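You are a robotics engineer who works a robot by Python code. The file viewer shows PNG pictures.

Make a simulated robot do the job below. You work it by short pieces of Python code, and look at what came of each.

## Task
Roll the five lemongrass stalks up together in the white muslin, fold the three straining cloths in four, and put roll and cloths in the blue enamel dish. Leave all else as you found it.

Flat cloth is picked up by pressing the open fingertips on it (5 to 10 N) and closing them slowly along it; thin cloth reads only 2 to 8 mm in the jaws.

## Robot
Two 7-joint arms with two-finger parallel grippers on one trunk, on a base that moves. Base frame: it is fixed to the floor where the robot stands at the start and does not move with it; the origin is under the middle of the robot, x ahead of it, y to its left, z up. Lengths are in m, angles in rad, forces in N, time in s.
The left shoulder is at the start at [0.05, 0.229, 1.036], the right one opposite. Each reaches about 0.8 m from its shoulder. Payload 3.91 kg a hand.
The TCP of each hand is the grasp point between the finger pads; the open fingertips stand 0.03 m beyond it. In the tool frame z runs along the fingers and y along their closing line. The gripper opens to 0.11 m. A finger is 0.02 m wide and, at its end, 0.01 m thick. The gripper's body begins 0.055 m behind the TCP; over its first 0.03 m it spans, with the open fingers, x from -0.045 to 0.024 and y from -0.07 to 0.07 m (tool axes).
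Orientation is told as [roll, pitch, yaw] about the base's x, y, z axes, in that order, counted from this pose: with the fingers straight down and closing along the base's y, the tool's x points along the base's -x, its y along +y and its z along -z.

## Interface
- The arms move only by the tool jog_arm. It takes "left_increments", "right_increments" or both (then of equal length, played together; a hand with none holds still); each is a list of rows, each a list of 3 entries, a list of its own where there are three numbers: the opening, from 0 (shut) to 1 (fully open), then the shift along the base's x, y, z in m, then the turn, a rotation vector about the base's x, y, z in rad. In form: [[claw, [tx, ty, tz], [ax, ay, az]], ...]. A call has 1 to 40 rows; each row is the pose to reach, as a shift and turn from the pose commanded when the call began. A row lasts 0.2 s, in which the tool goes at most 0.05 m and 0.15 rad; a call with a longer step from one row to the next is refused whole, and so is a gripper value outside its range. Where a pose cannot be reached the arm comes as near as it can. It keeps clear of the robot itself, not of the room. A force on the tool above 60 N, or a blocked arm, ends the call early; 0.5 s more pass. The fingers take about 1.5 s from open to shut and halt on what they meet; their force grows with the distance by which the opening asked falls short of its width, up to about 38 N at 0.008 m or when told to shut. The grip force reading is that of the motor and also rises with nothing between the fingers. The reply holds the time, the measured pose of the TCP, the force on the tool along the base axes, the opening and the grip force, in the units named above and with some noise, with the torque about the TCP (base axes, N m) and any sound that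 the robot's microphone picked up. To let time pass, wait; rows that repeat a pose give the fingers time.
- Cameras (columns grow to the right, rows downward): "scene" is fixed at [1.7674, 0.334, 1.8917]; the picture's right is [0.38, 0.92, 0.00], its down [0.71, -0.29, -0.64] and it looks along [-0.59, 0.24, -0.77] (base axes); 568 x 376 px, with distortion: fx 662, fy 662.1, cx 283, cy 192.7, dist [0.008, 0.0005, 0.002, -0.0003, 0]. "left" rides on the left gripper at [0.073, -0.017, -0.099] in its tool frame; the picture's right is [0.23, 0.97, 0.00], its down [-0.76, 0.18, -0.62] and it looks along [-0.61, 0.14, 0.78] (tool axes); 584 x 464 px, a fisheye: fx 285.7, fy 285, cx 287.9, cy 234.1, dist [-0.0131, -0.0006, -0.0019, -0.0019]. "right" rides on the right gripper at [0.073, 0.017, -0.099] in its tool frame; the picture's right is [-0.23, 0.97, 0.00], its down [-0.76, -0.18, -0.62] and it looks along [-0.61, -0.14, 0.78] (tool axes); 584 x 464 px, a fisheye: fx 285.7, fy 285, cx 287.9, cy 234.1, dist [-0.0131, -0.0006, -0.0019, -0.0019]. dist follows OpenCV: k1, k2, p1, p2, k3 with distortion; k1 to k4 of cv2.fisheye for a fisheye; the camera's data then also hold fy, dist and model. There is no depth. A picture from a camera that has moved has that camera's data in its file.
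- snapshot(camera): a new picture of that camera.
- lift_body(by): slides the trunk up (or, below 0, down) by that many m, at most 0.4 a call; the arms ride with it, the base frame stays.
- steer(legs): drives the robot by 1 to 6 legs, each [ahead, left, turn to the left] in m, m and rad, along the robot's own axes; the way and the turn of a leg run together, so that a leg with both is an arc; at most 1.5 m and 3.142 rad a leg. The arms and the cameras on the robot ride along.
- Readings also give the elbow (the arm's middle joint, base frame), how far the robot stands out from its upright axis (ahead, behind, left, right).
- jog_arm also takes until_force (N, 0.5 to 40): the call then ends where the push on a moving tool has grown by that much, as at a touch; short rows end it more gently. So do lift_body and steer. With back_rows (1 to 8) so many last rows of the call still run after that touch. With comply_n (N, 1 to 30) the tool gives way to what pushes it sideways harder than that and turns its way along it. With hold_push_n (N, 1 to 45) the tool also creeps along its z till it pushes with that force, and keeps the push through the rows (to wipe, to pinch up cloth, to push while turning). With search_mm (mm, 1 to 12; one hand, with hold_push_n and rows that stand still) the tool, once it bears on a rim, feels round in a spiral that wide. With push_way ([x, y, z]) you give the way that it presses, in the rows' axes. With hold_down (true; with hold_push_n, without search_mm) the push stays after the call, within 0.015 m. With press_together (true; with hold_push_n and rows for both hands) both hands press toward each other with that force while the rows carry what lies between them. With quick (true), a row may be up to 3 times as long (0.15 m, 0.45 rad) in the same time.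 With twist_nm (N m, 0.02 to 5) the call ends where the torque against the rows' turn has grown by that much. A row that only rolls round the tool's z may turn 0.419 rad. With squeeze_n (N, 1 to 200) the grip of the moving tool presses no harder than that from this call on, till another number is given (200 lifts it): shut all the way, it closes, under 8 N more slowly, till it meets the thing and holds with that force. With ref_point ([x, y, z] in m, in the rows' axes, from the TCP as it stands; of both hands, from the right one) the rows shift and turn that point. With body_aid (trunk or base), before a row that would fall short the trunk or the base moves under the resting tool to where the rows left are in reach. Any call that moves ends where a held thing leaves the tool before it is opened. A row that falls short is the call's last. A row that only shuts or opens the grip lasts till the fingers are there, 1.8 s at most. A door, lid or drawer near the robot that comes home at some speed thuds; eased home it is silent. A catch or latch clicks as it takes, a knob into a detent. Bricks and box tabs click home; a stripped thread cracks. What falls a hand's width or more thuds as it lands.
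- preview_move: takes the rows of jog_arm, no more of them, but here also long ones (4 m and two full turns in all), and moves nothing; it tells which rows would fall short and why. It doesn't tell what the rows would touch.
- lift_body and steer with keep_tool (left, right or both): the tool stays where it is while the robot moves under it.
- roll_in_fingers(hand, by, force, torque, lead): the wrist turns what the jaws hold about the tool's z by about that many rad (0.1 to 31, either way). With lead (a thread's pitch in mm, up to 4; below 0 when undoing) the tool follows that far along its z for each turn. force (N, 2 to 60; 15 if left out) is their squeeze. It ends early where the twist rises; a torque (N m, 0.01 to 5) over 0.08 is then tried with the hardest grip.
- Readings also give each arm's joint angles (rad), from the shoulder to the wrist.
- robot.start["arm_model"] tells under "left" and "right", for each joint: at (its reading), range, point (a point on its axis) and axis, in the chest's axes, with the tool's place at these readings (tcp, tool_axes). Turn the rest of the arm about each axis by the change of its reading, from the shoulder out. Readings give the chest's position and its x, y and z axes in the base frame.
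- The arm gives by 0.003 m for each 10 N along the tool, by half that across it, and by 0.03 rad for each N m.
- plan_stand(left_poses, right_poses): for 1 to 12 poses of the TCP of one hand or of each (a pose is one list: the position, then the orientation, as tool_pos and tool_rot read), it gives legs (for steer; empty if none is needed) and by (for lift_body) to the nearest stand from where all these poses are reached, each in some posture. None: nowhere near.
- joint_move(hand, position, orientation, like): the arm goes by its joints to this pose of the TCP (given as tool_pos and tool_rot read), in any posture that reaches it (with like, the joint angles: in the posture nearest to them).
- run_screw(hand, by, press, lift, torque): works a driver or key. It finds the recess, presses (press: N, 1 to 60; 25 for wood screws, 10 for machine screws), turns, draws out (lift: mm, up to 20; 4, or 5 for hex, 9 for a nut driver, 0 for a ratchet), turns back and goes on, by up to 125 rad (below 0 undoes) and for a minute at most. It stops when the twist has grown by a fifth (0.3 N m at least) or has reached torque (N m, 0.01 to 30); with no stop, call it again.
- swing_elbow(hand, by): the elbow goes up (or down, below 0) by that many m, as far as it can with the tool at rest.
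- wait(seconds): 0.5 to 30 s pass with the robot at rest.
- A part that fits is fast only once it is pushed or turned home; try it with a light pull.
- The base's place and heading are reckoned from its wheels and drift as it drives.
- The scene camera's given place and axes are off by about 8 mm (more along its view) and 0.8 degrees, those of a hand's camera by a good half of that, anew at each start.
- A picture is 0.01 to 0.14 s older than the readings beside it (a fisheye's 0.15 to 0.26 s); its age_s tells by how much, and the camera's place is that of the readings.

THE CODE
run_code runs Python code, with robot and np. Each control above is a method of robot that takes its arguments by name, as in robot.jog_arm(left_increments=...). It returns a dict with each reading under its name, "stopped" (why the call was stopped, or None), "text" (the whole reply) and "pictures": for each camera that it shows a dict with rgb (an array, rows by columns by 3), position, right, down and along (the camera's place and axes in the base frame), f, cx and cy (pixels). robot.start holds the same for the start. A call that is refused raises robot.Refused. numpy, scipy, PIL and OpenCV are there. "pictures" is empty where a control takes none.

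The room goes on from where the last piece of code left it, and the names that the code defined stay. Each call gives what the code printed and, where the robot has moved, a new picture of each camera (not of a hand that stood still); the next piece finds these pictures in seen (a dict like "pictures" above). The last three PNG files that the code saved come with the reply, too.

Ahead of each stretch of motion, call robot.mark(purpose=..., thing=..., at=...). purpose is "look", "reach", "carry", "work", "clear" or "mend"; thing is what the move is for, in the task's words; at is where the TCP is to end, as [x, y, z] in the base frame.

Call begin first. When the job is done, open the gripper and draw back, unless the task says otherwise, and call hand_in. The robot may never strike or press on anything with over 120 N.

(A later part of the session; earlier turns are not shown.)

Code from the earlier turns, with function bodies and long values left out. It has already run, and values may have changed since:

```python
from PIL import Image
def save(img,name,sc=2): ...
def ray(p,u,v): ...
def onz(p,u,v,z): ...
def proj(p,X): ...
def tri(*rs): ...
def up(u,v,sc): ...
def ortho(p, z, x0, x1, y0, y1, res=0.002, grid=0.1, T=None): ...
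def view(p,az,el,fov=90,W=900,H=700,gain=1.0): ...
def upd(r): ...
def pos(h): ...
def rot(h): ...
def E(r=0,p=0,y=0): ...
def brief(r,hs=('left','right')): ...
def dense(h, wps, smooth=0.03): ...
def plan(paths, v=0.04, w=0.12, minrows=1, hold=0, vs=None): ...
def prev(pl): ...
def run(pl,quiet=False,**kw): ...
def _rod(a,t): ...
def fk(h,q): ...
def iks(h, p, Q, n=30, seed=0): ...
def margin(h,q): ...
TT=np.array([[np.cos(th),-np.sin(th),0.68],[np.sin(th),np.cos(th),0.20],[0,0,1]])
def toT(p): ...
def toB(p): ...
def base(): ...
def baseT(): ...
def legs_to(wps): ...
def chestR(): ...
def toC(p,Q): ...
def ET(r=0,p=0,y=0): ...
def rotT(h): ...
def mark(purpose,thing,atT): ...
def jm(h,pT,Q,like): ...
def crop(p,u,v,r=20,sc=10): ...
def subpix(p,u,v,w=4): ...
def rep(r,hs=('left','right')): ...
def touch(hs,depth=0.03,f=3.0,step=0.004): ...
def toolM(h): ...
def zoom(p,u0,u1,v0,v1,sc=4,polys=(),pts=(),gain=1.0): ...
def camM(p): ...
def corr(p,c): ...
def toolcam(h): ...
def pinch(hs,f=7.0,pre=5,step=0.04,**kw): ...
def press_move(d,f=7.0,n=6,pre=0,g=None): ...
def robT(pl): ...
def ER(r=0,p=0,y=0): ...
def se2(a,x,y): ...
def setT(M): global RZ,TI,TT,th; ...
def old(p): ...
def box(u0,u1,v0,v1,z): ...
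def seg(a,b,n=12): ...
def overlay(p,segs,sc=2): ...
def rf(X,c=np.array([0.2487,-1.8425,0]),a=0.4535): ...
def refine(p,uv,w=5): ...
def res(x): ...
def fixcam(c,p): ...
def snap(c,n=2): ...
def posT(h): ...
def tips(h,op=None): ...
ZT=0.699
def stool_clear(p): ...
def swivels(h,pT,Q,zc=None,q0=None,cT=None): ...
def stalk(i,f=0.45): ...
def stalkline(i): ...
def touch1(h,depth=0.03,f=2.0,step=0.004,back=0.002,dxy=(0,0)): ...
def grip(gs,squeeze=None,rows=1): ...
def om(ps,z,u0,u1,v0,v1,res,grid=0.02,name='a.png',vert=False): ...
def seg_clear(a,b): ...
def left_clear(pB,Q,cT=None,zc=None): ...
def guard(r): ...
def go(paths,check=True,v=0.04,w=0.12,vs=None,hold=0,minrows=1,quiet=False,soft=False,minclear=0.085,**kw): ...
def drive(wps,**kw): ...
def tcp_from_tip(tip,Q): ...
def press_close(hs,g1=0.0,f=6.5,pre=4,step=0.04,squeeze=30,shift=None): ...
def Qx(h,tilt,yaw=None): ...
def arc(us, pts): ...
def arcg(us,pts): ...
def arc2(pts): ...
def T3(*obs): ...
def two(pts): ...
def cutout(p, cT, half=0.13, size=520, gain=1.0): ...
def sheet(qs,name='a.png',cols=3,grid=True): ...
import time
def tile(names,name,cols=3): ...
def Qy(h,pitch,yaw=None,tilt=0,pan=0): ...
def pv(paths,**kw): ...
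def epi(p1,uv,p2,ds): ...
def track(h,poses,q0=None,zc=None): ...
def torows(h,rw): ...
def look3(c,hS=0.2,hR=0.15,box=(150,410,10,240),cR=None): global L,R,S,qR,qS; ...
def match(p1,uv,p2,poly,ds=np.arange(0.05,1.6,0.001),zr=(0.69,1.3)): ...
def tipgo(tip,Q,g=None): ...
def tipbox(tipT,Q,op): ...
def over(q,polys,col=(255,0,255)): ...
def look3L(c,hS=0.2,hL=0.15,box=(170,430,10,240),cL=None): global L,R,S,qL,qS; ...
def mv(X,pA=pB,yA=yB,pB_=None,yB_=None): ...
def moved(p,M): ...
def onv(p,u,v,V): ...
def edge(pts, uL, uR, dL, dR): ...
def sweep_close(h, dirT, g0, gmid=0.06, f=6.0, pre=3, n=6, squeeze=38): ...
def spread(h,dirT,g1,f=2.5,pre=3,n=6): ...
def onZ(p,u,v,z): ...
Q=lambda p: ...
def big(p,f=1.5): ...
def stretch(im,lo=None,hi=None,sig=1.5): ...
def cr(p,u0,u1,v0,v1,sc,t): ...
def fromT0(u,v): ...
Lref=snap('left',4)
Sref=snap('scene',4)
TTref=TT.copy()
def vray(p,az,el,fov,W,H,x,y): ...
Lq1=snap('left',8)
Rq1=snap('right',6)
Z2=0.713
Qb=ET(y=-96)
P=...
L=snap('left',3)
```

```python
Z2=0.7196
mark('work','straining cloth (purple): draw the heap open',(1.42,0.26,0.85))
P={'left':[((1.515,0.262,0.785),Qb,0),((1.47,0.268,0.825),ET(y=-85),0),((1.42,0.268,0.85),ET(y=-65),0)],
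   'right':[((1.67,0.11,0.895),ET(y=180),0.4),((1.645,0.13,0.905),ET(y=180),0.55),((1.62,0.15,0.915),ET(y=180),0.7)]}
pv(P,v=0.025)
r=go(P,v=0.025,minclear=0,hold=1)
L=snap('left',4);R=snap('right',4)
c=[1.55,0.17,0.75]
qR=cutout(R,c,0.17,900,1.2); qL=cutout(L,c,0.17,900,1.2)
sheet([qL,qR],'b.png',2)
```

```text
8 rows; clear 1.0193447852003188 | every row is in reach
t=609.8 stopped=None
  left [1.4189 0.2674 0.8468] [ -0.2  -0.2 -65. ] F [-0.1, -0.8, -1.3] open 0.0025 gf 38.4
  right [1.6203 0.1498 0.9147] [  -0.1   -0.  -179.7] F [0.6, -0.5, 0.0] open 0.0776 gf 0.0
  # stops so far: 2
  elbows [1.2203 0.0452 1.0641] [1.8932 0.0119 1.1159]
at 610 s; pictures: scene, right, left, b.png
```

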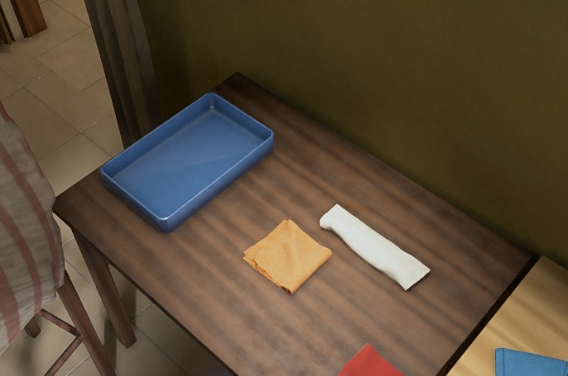

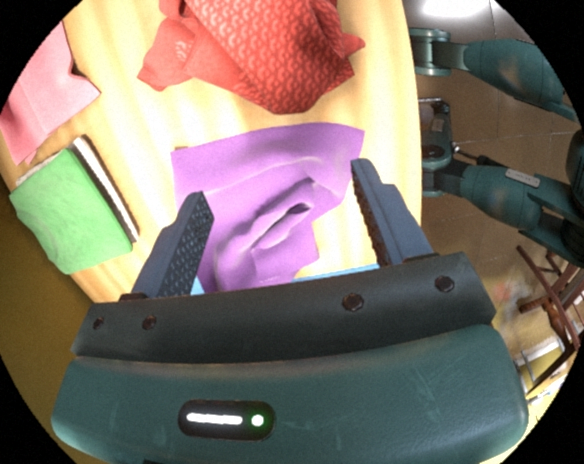

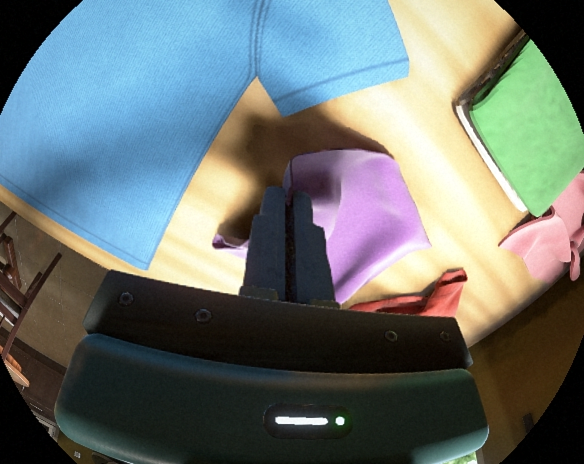

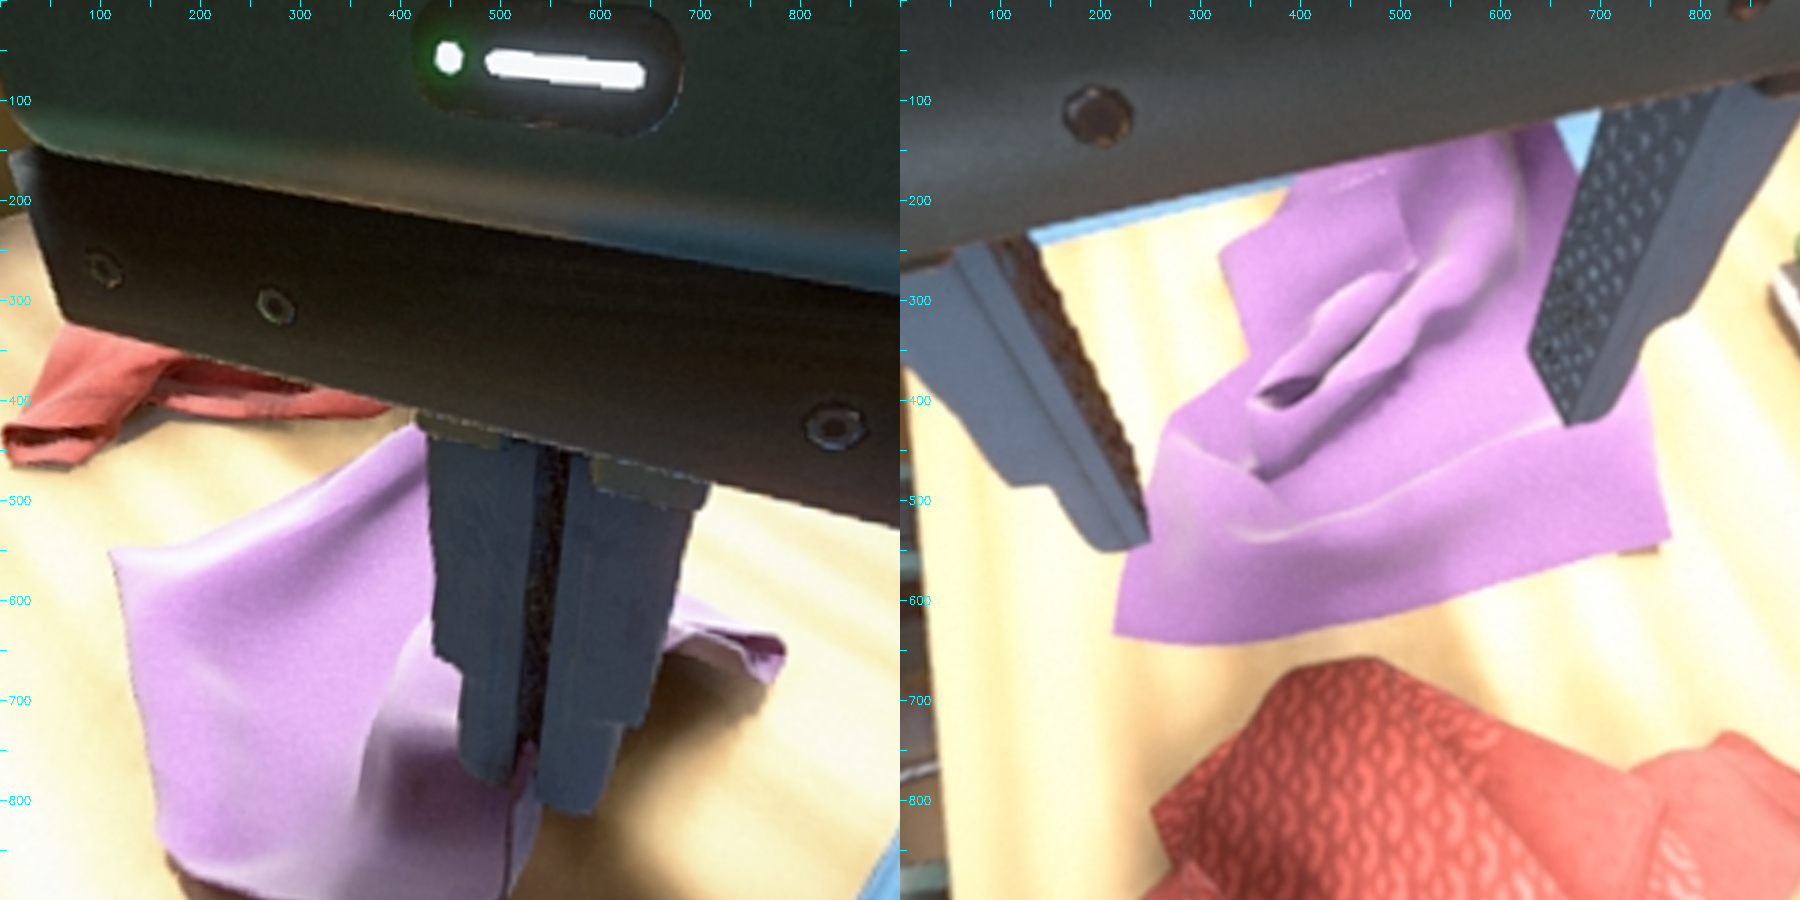

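```python
E_=T3((qL,109,550),(qR,771,538)); print('E',E_)
print('C',toT(onz(qR,213,633,Z2+0.002)), 'E on table',toT(onz(qR,771,538,Z2+0.002)),toT(onz(qL,109,550,Z2+0.002)))
om([L,R],Z2+0.004,1.38,1.70,0.0,0.36,0.0004,0.02,'a.png')
Image.fromarray(np.hstack([zoom(L,270,450,130,310,5,gain=1.1),zoom(R,150,330,110,290,5,gain=1.0)])).save('b.png')
```

```text
E (array([1.6114, 0.282 , 0.7273]), array([0.0009, 0.0009]))
C [1.5837 0.068  0.7216] E on table [1.6094 0.2842 0.7216] [1.6184 0.2812 0.7216]
at 610 s; pictures: a.png, b.png
```

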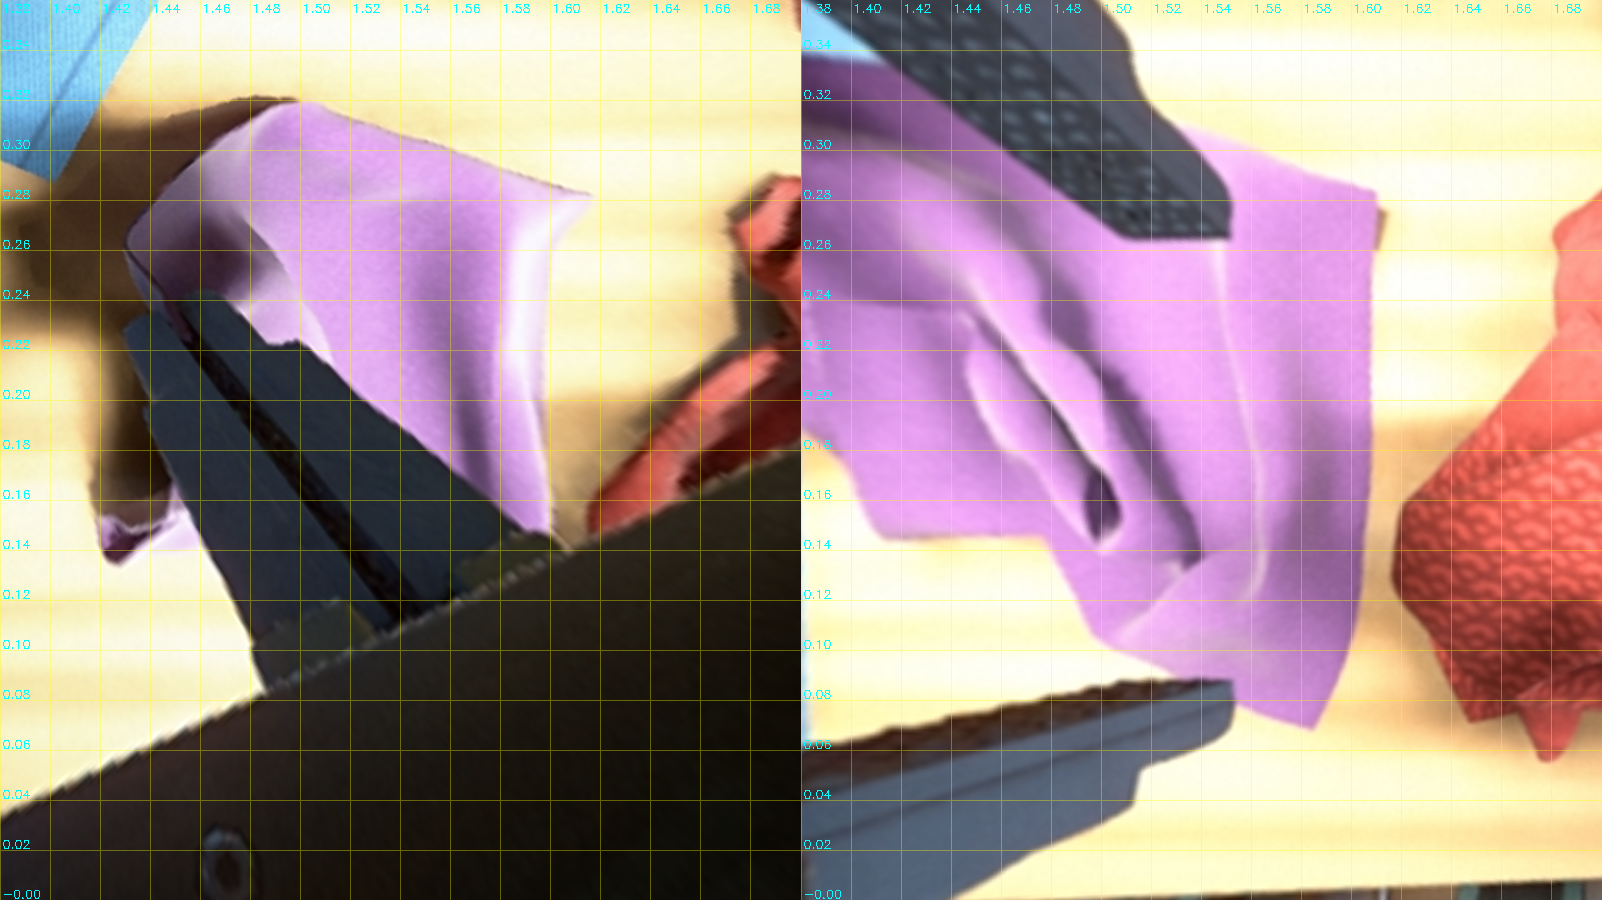

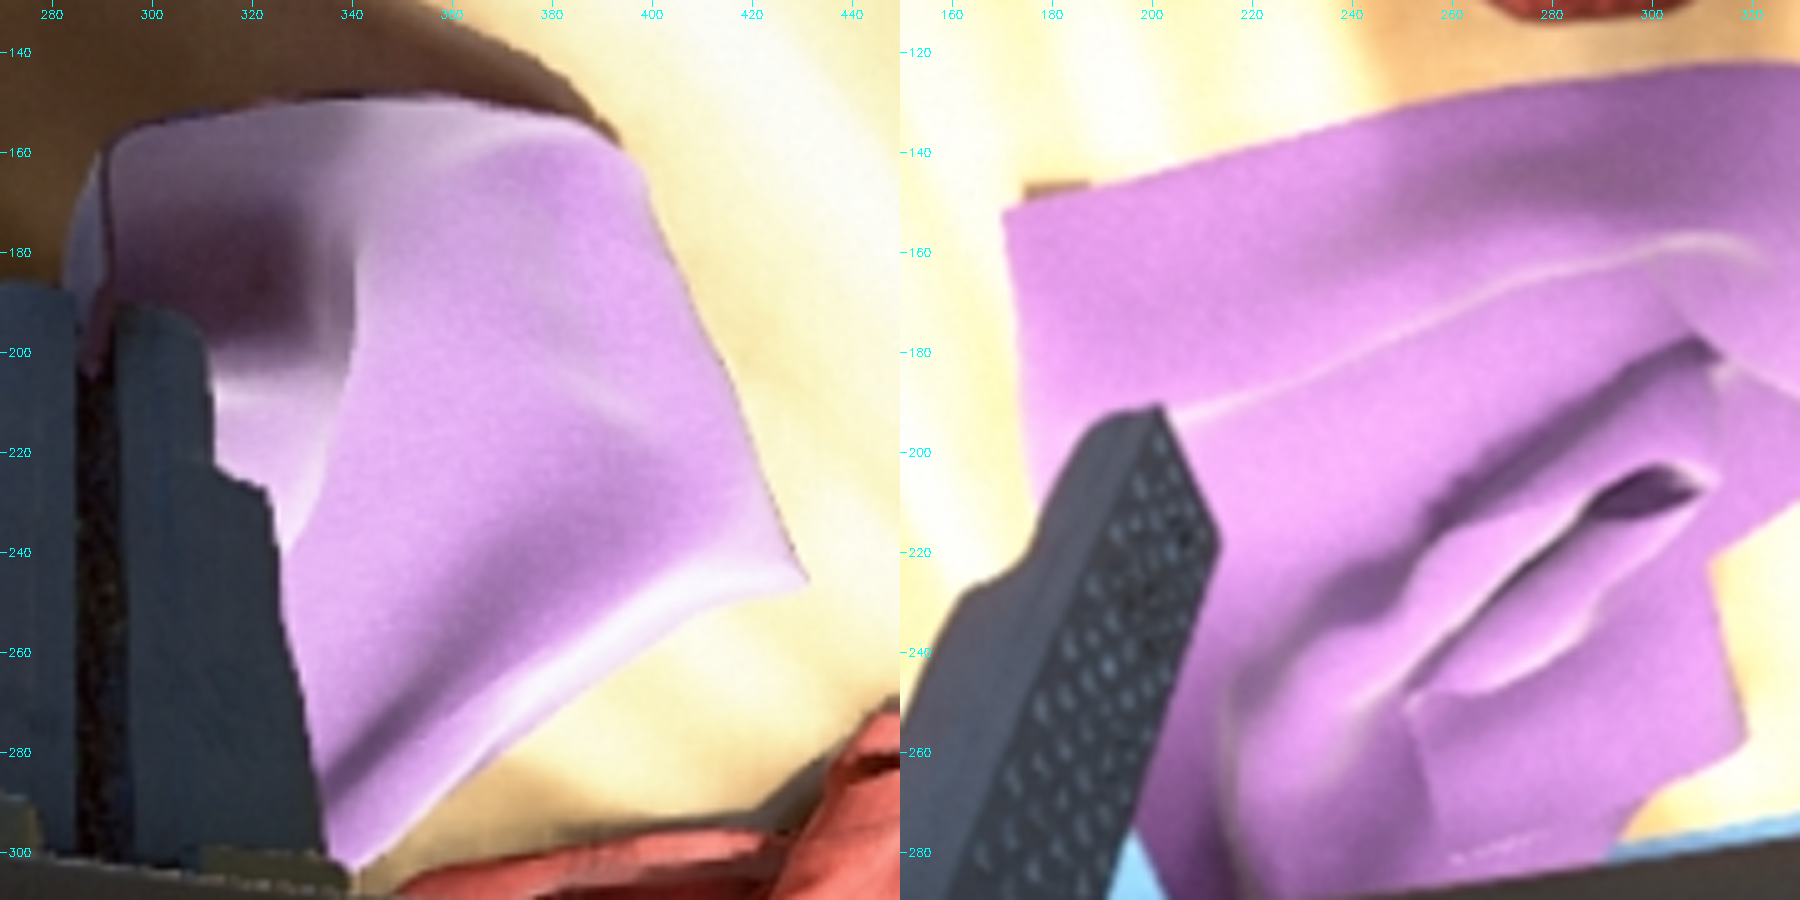

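```python
Qe=ET(y=163)
mark('reach','straining cloth (purple): second corner',(1.59,0.274,0.751))
r=go({'right':[((1.595,0.255,0.83),ET(y=166),0.36),((1.59,0.274,0.778),Qe,0.3)]},v=0.035,minclear=0,hold=1)
R=snap('right',5);L=snap('left',3)
om([R],Z2+0.004,1.53,1.65,0.21,0.33,0.00018,0.01,'a.png')
Image.fromarray(zoom(R,170,400,80,300,4,gain=1.2,polys=tipbox([1.59,0.274,Z2+0.001],Qe,0.033))).save('b.png')
```

```text
t=611.9 stopped=None
  right [1.5894 0.2741 0.7779] [ -0.2   0.2 162.9] F [0.4, -0.6, 0.2] open 0.0322 gf 0.2
  # stops so far: 2
  elbows [1.2202 0.0446 1.0629] [1.7724 0.0438 1.0461]
at 612 s; pictures: scene, right, a.png, b.png
```

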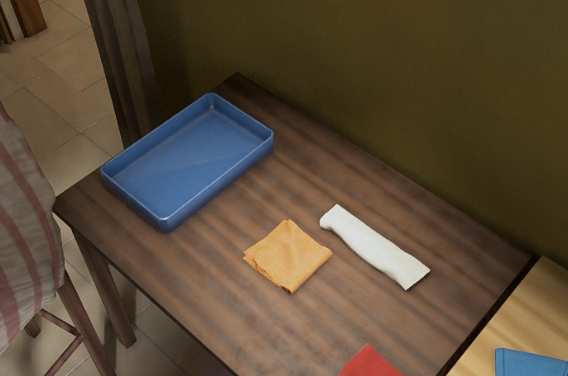

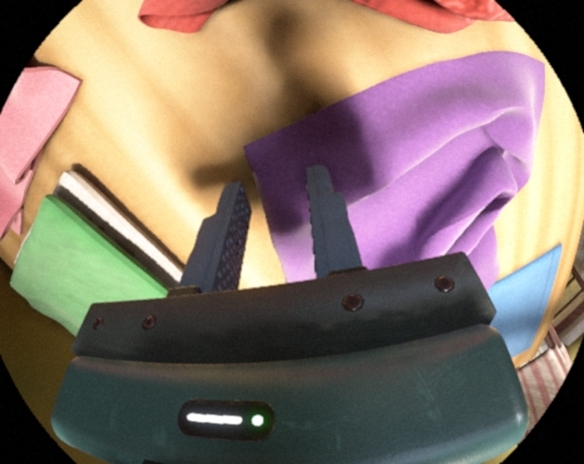

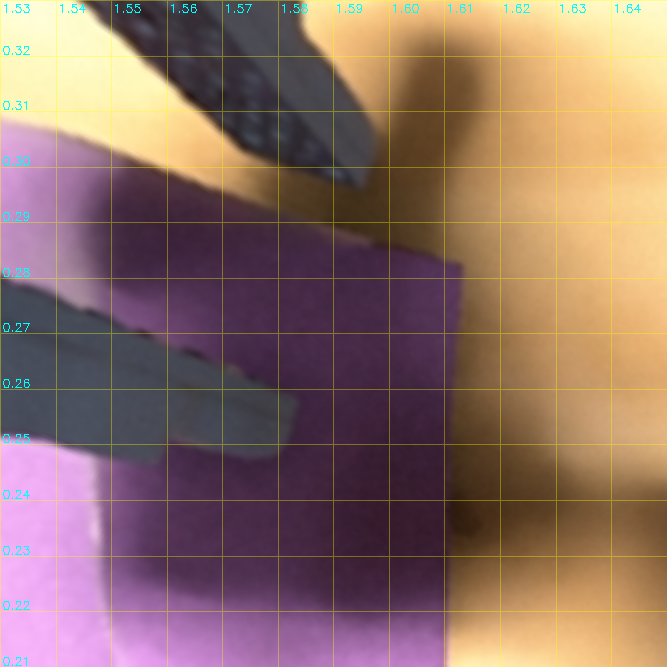

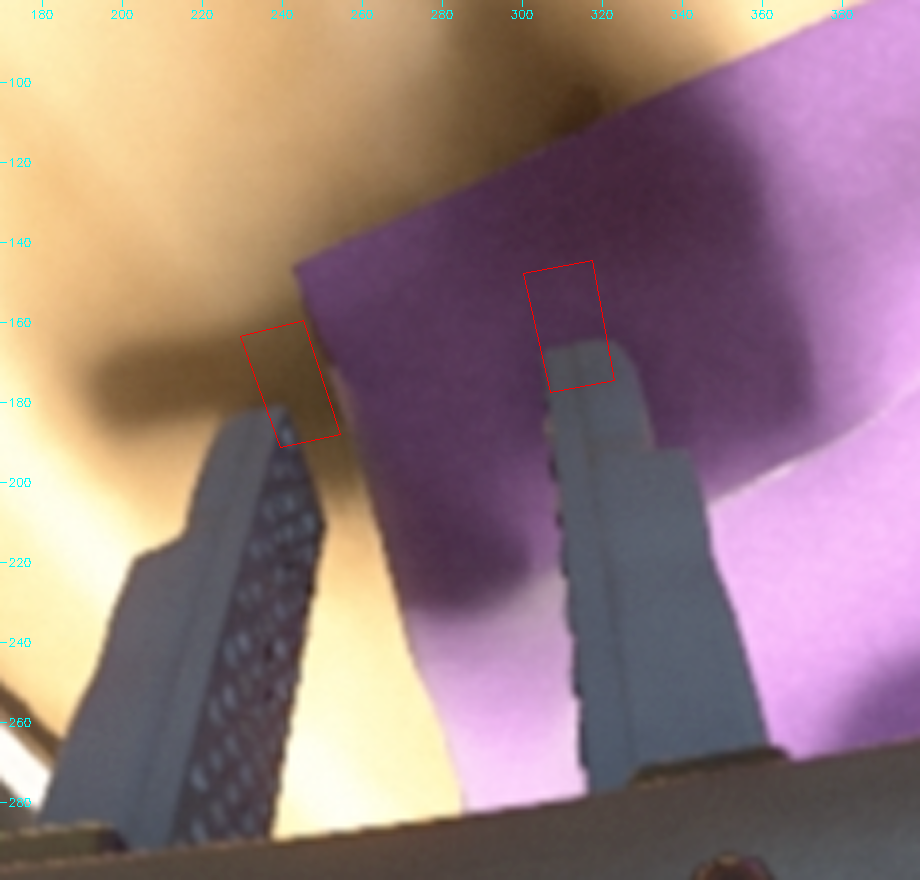

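```python
r=go({'right':[((1.5905,0.274,0.7535),Qe,0.3)]},v=0.012,minclear=0)
r=press_close(['right'],pre=3,step=0.05,squeeze=38)
assert r['right_opening']>0.001
mark('work','straining cloth (purple): spread it by two corners',(1.31,0.15,1.07))
QL=ET(y=-90);QR=ET(y=180)
P={'left':[tipgo([1.40,0.255,Z2+0.12],ET(y=-72),0),tipgo([1.35,0.21,Z2+0.2],ET(y=-85),0),tipgo([1.30,0.15,Z2+0.325],QL,0)],
   'right':[tipgo([1.588,0.268,Z2+0.05],ET(y=167),0),tipgo([1.56,0.215,Z2+0.18],ET(y=176),0),tipgo([1.522,0.15,Z2+0.325],QR,0)]}
pv(P,v=0.028)
r=go(P,v=0.028,hold=1,minclear=0)
time.sleep(2.0)
L=snap('left',3);R=snap('right',3)
Image.fromarray(np.hstack([zoom(L,170,490,0,320,3,gain=1.2),zoom(R,110,430,0,320,3,gain=1.2)])).save('a.png')
```

```text
t=613.1 stopped=None
  right [1.5908 0.2744 0.7539] [  0.3   0.  162.9] F [0.5, -0.7, 0.3] open 0.0322 gf 0.1
  # stops so far: 2
  elbows [1.2202 0.0446 1.0629] [1.7643 0.0409 1.0319]
t=621.0 stopped=None
  right [1.5906 0.2745 0.7522] [  0.2  -0.1 162.9] F [0.6, -1.3, 7.1] open 0.0056 gf 4.7
  # stops so far: 2
14 rows; clear 0.8711584674171924 | every row is in reach
t=624.5 stopped=None
  left [1.3    0.1504 1.0747] [  0.2  -0.1 -89.9] F [0.5, -0.4, -1.2] open 0.0025 gf 37.9
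  right [1.5216 0.1494 1.0715] [ -0.1   0.3 179.9] F [-0.5, -0.9, -0.2] open 0.0025 gf 38.3
  # stops so far: 2
  elbows [ 1.0724 -0.0266  1.1801] [1.7997 0.0413 1.196 ]
at 626 s; pictures: scene, right, left, a.png
```

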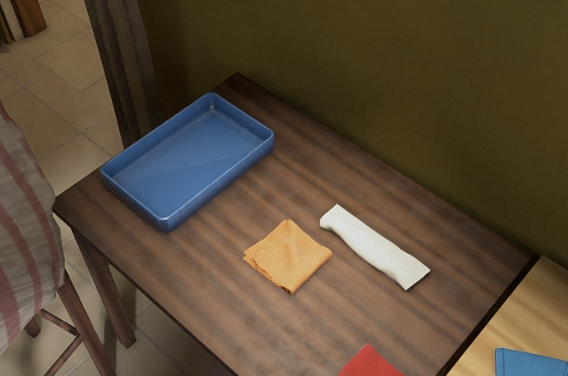

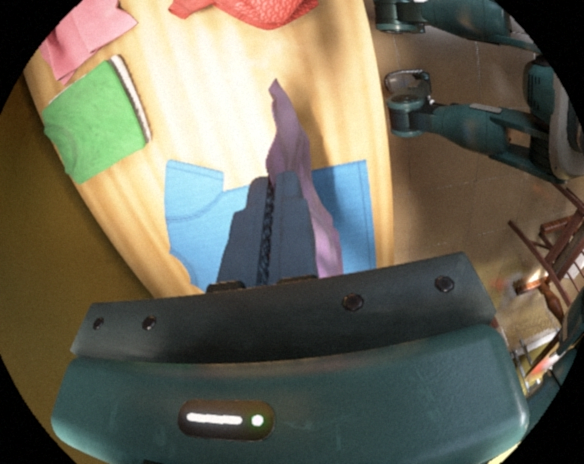

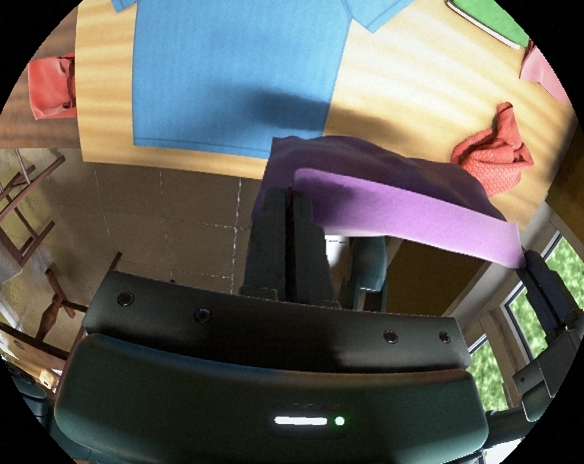

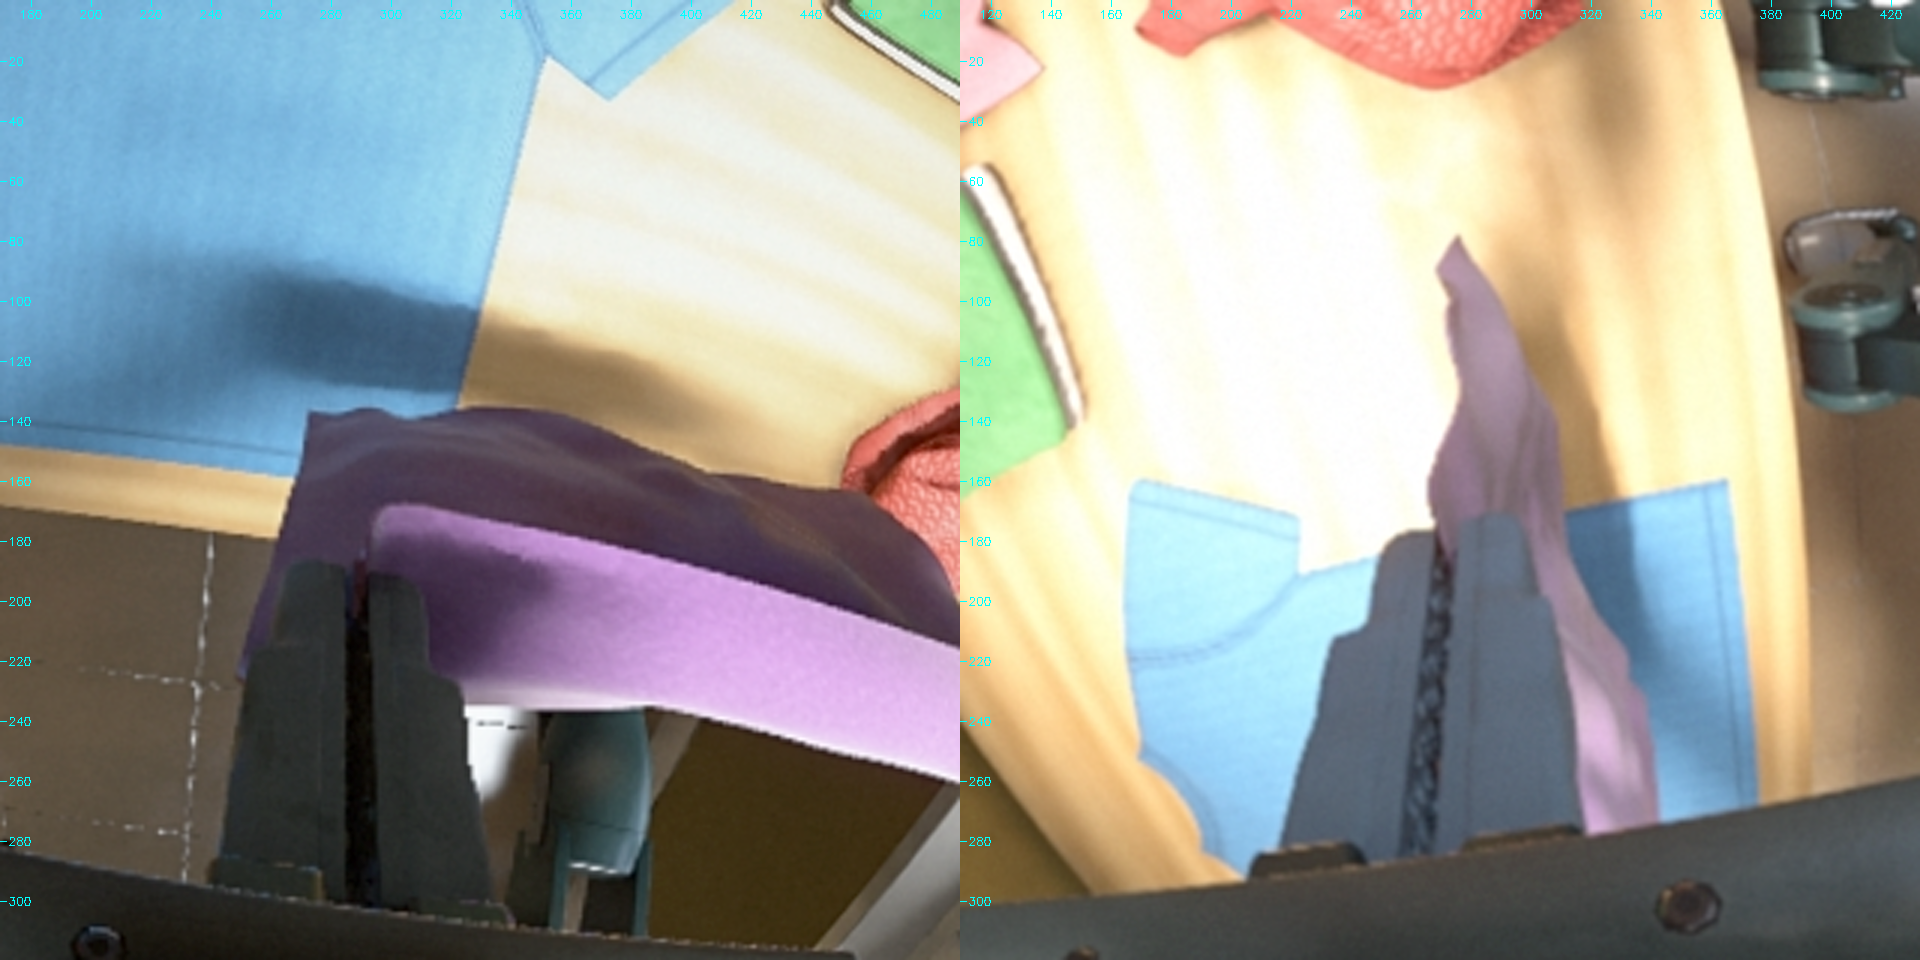

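```python
mark('carry','straining cloth (purple) to the job table',(0.655,0.09,1.075))
r=drive([(1.38,-0.375,90),(0.87,-0.375,90)])
time.sleep(2.0)
L=snap('left',4);R=snap('right',4);S=snap('scene',4)
print(posT('left'),posT('right'),r['left_opening'],r['right_opening'])
om([L,R],ZT+0.003,0.2,1.0,-0.08,0.62,0.0009,0.05,'a.png')
```

```text
legs [[-0.069, 0.126, 0.003], [-0.0, 0.51, 0.0]]
t=632.6 stopped=None
  left [0.8652 0.4783 1.0742] [  0.2  -0.1 -55.5] F [0.7, -0.3, -1.2] open 0.0025 gf 37.6 elb [0.7771, 0.2029, 1.1799]
  right [1.0548 0.6038 1.0697] [  -0.1    0.2 -145.4] F [-0.4, -0.7, -0.1] open 0.0025 gf 37.7 elb [1.3398, 0.6701, 1.1959]
  # stops so far: 2
base (array([ 0.8703, -0.3798]), np.float64(90.08806686631016)) [0.56, 0.3, 0.5, 0.36]
[0.6612 0.0752 1.0742] [0.8838 0.0756 1.0715] 0.0025 0.0025
at 633 s; pictures: scene, right, left, a.png
```

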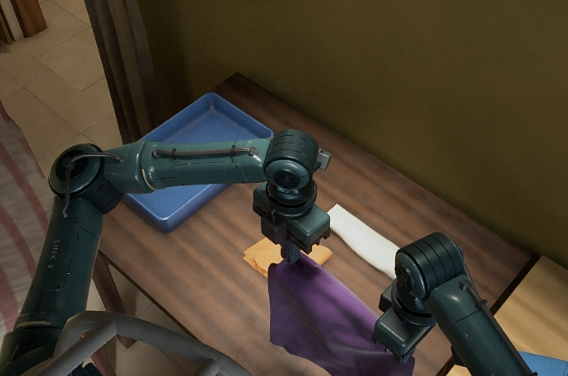

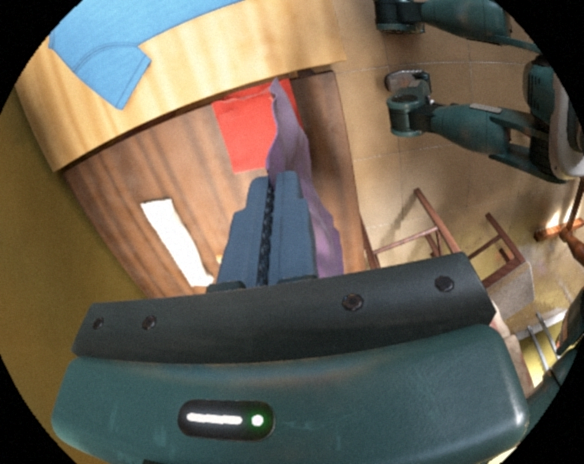

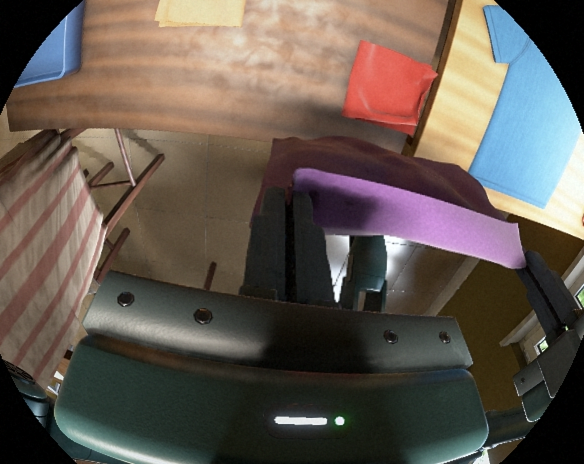

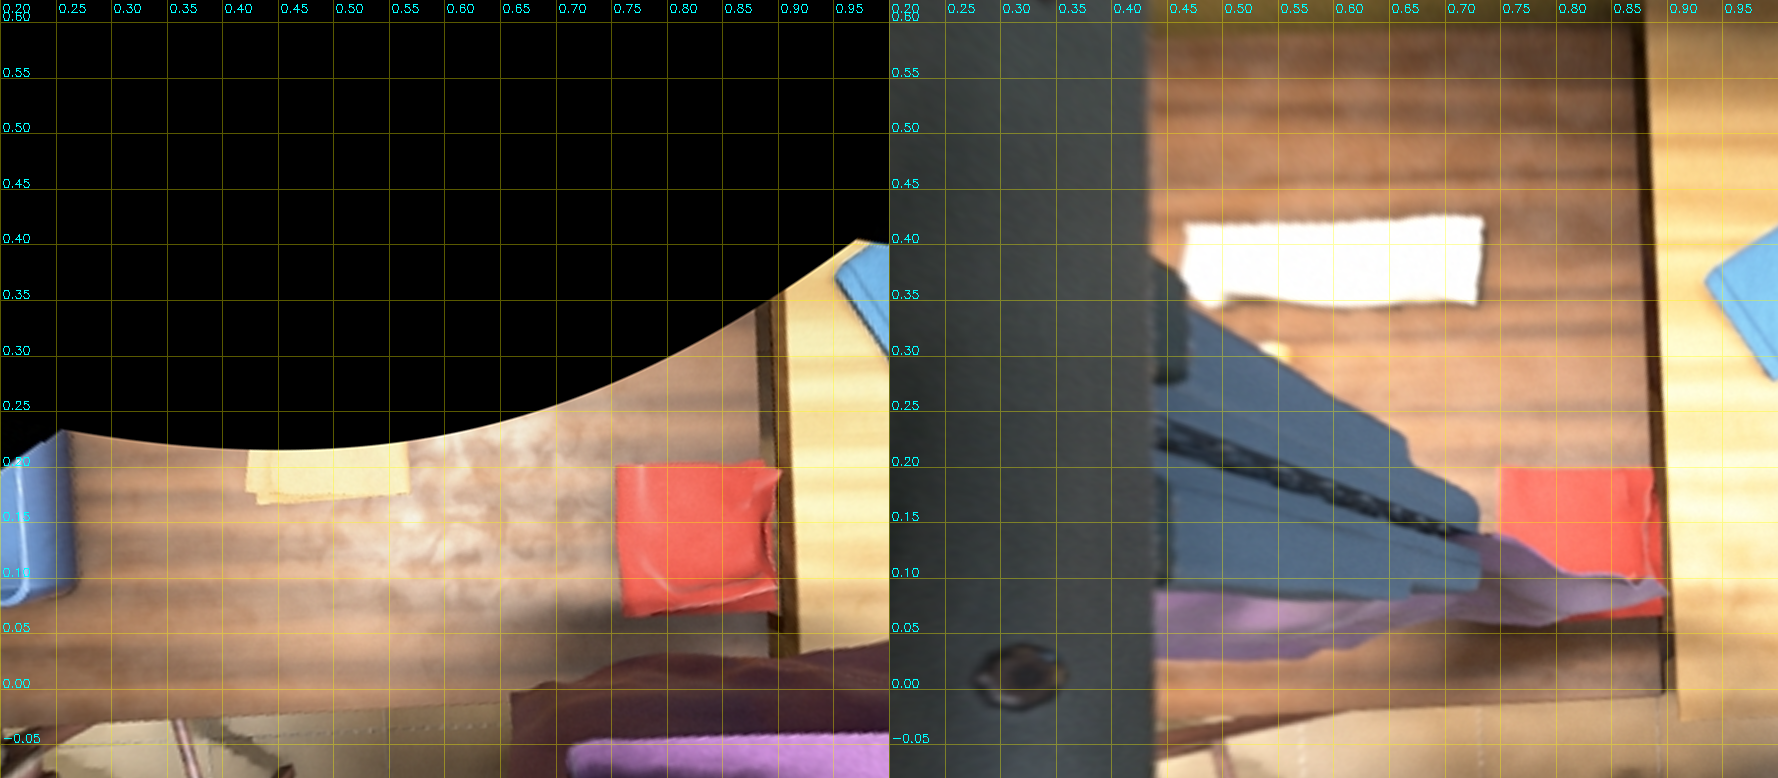

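```python
_fixcam=fixcam
def fixcam(c,p):
    if c!='scene': return _fixcam(c,p)
    q=dict(p); m=moved(Sref,TT@np.linalg.inv(TTref))
    for k in('position','right','down','along'): q[k]=m[k]
    q['name']=c; return q
def inT(p): return moved(p,TT@np.linalg.inv(TTref))
a=ortho(inT(Sref),ZT+0.004,0.4,0.96,-0.02,0.48,0.0006,0.02,TT)
b=ortho(inT(Lref),ZT+0.004,0.4,0.96,-0.02,0.48,0.0006,0.02,TT)
Image.fromarray(np.hstack([a,b])).save('a.png')
om([L,R],ZT+0.004,0.4,0.96,-0.02,0.48,0.0006,0.02,'b.png')
```

```text
at 633 s; pictures: a.png, b.png
```

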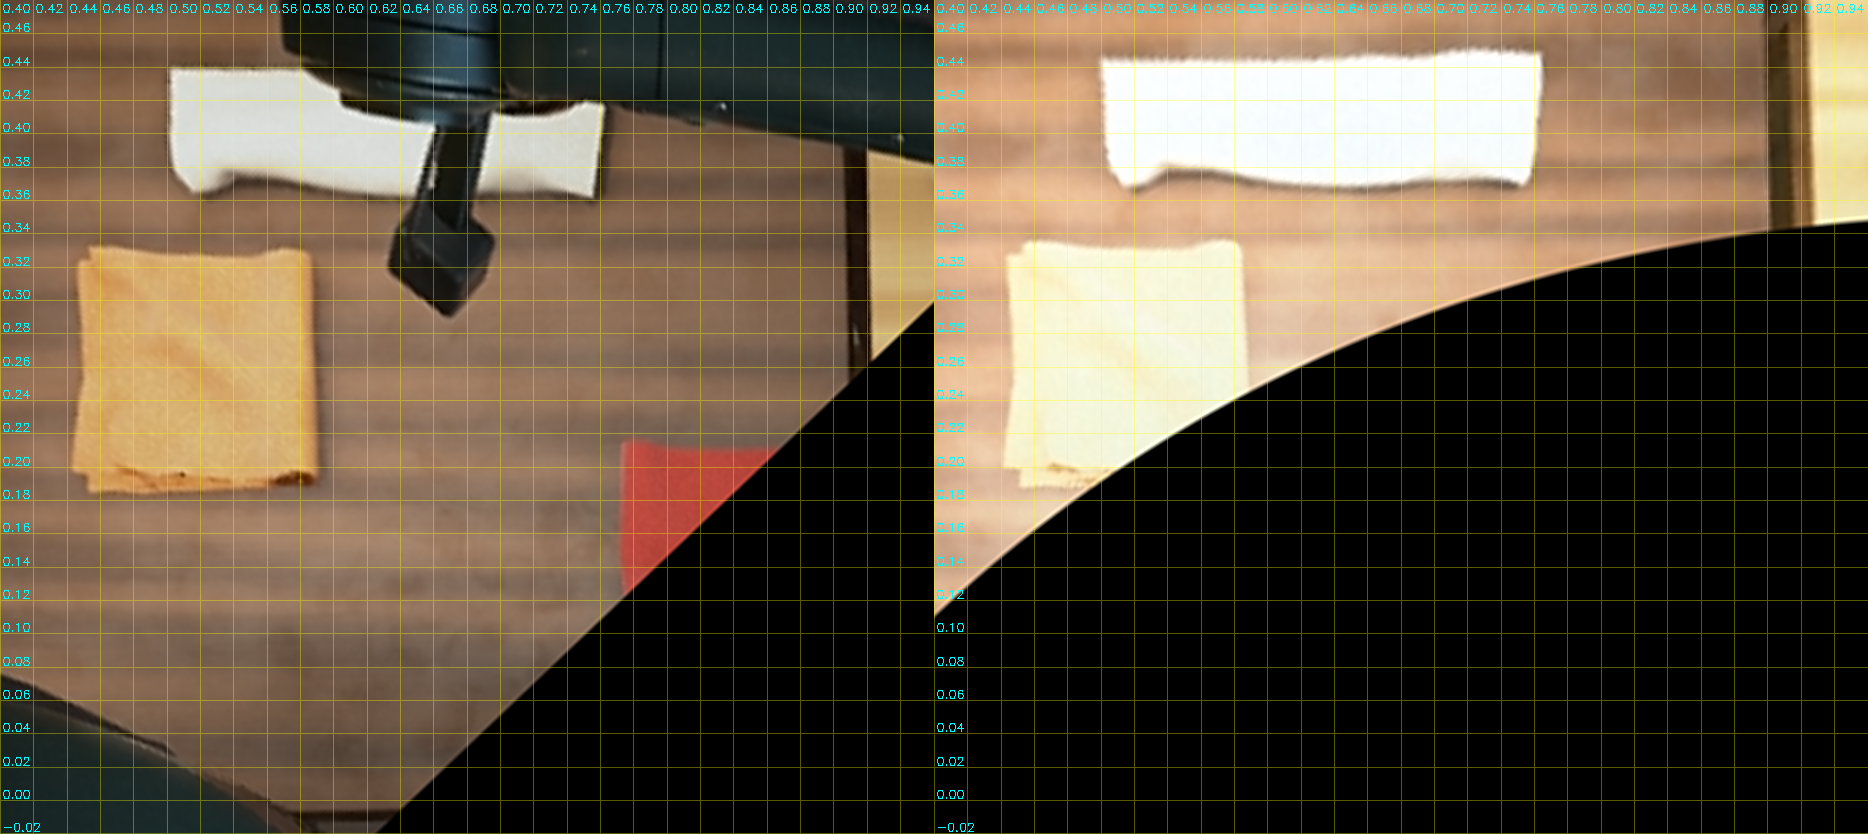

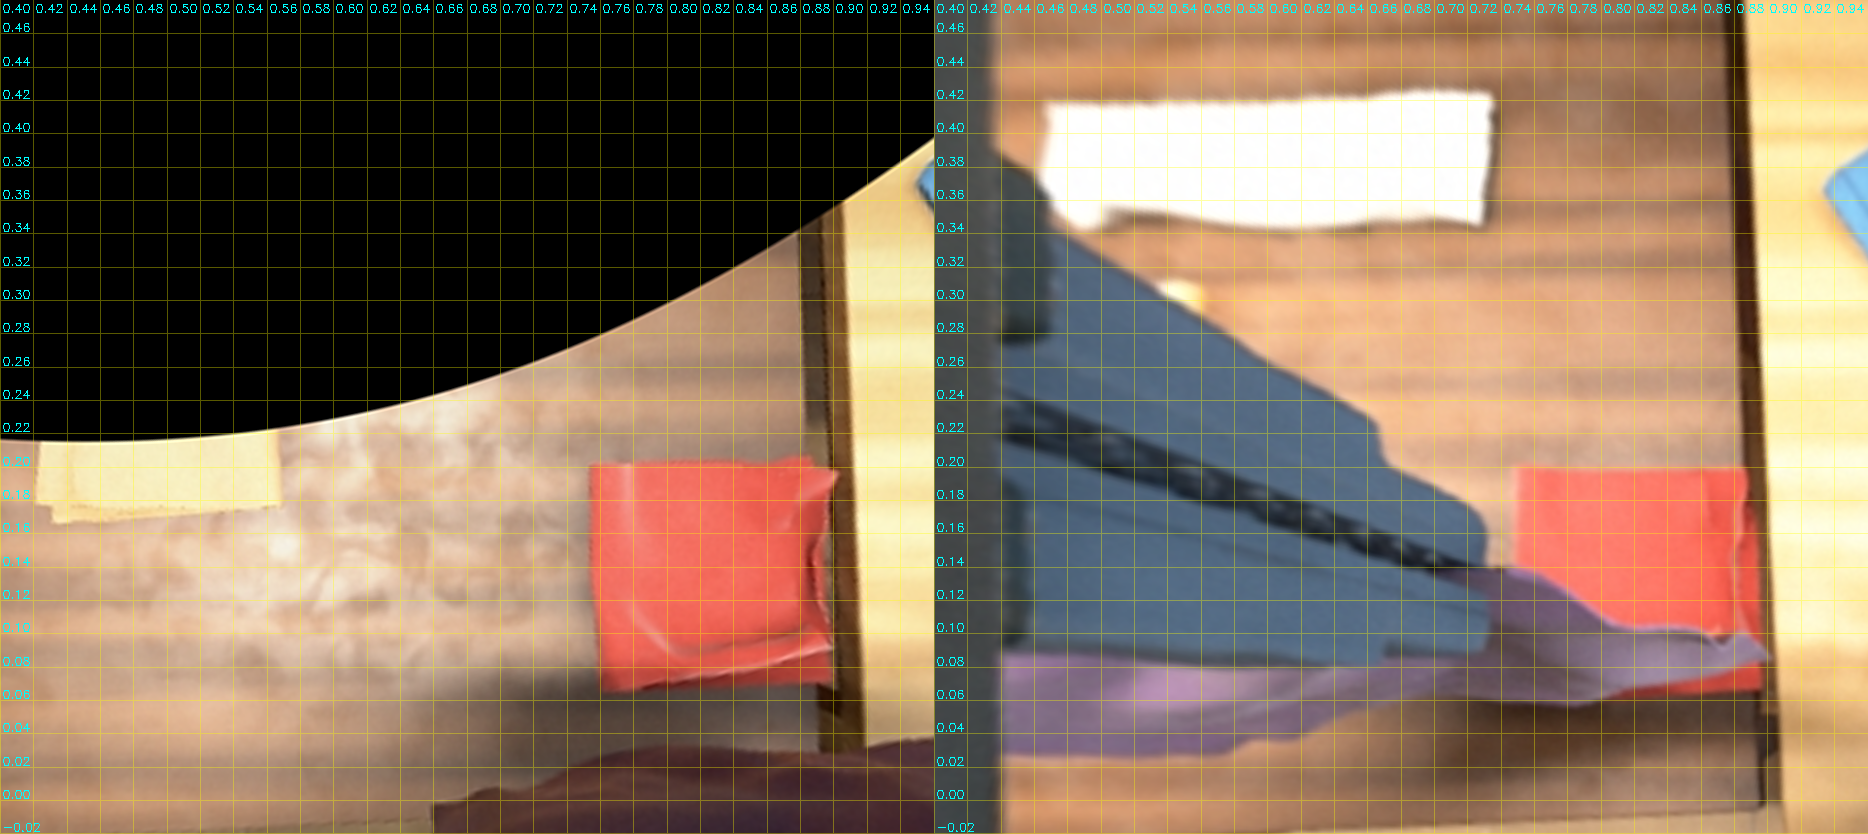

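```python
oldp=np.array([[0.453,0.186],[0.590,0.190],[0.772,0.212],[0.779,0.071],[0.503,0.440],[0.757,0.362],[0.764,0.441],[0.916,0.074]])
newp=np.array([[0.432,0.167],[0.568,0.177],[0.752,0.201],[0.762,0.065],[0.469,0.418],[0.729,0.345],[0.735,0.424],[0.898,0.069]])
def fit2(A,B):
    a=A-A.mean(0);b=B-B.mean(0); t=np.arctan2((a[:,0]*b[:,1]-a[:,1]*b[:,0]).sum(),(a*b).sum())
    Rm=np.array([[np.cos(t),-np.sin(t)],[np.sin(t),np.cos(t)]]); d=B.mean(0)-Rm@A.mean(0)
    print(np.degrees(t),d,np.round((A@Rm.T+d-B)*1000,1).tolist()); return se2(t,*d)
setT(TT@fit2(oldp,newp)); print(baseT(),posT('left'),posT('right'))
L=snap('left',4);R=snap('right',4);S=snap('scene',6)
Image.fromarray(zoom(S,220,460,200,376,5,tips('left')+tips('right'),gain=1.7)).save('a.png')
print('bottom left',T3((L,273,138),(S,270,341)))
```

```text
1.9383188148617656 [-0.0149 -0.037 ] [[-0.4, -2.8], [0.4, -4.2], [-2.5, -0.0], [-0.7, -4.7], [4.0, 1.8], [0.4, 5.4], [-1.2, 5.6], [0.1, -1.1]]
(array([ 0.8731, -0.3726]), np.float64(88.1497480514484)) [0.6795 0.0893 1.0742] [0.9019 0.082  1.0715]
bottom left (array([0.6731, 0.0482, 0.8102]), array([0.0009, 0.0009]))
at 633 s; pictures: a.png
```

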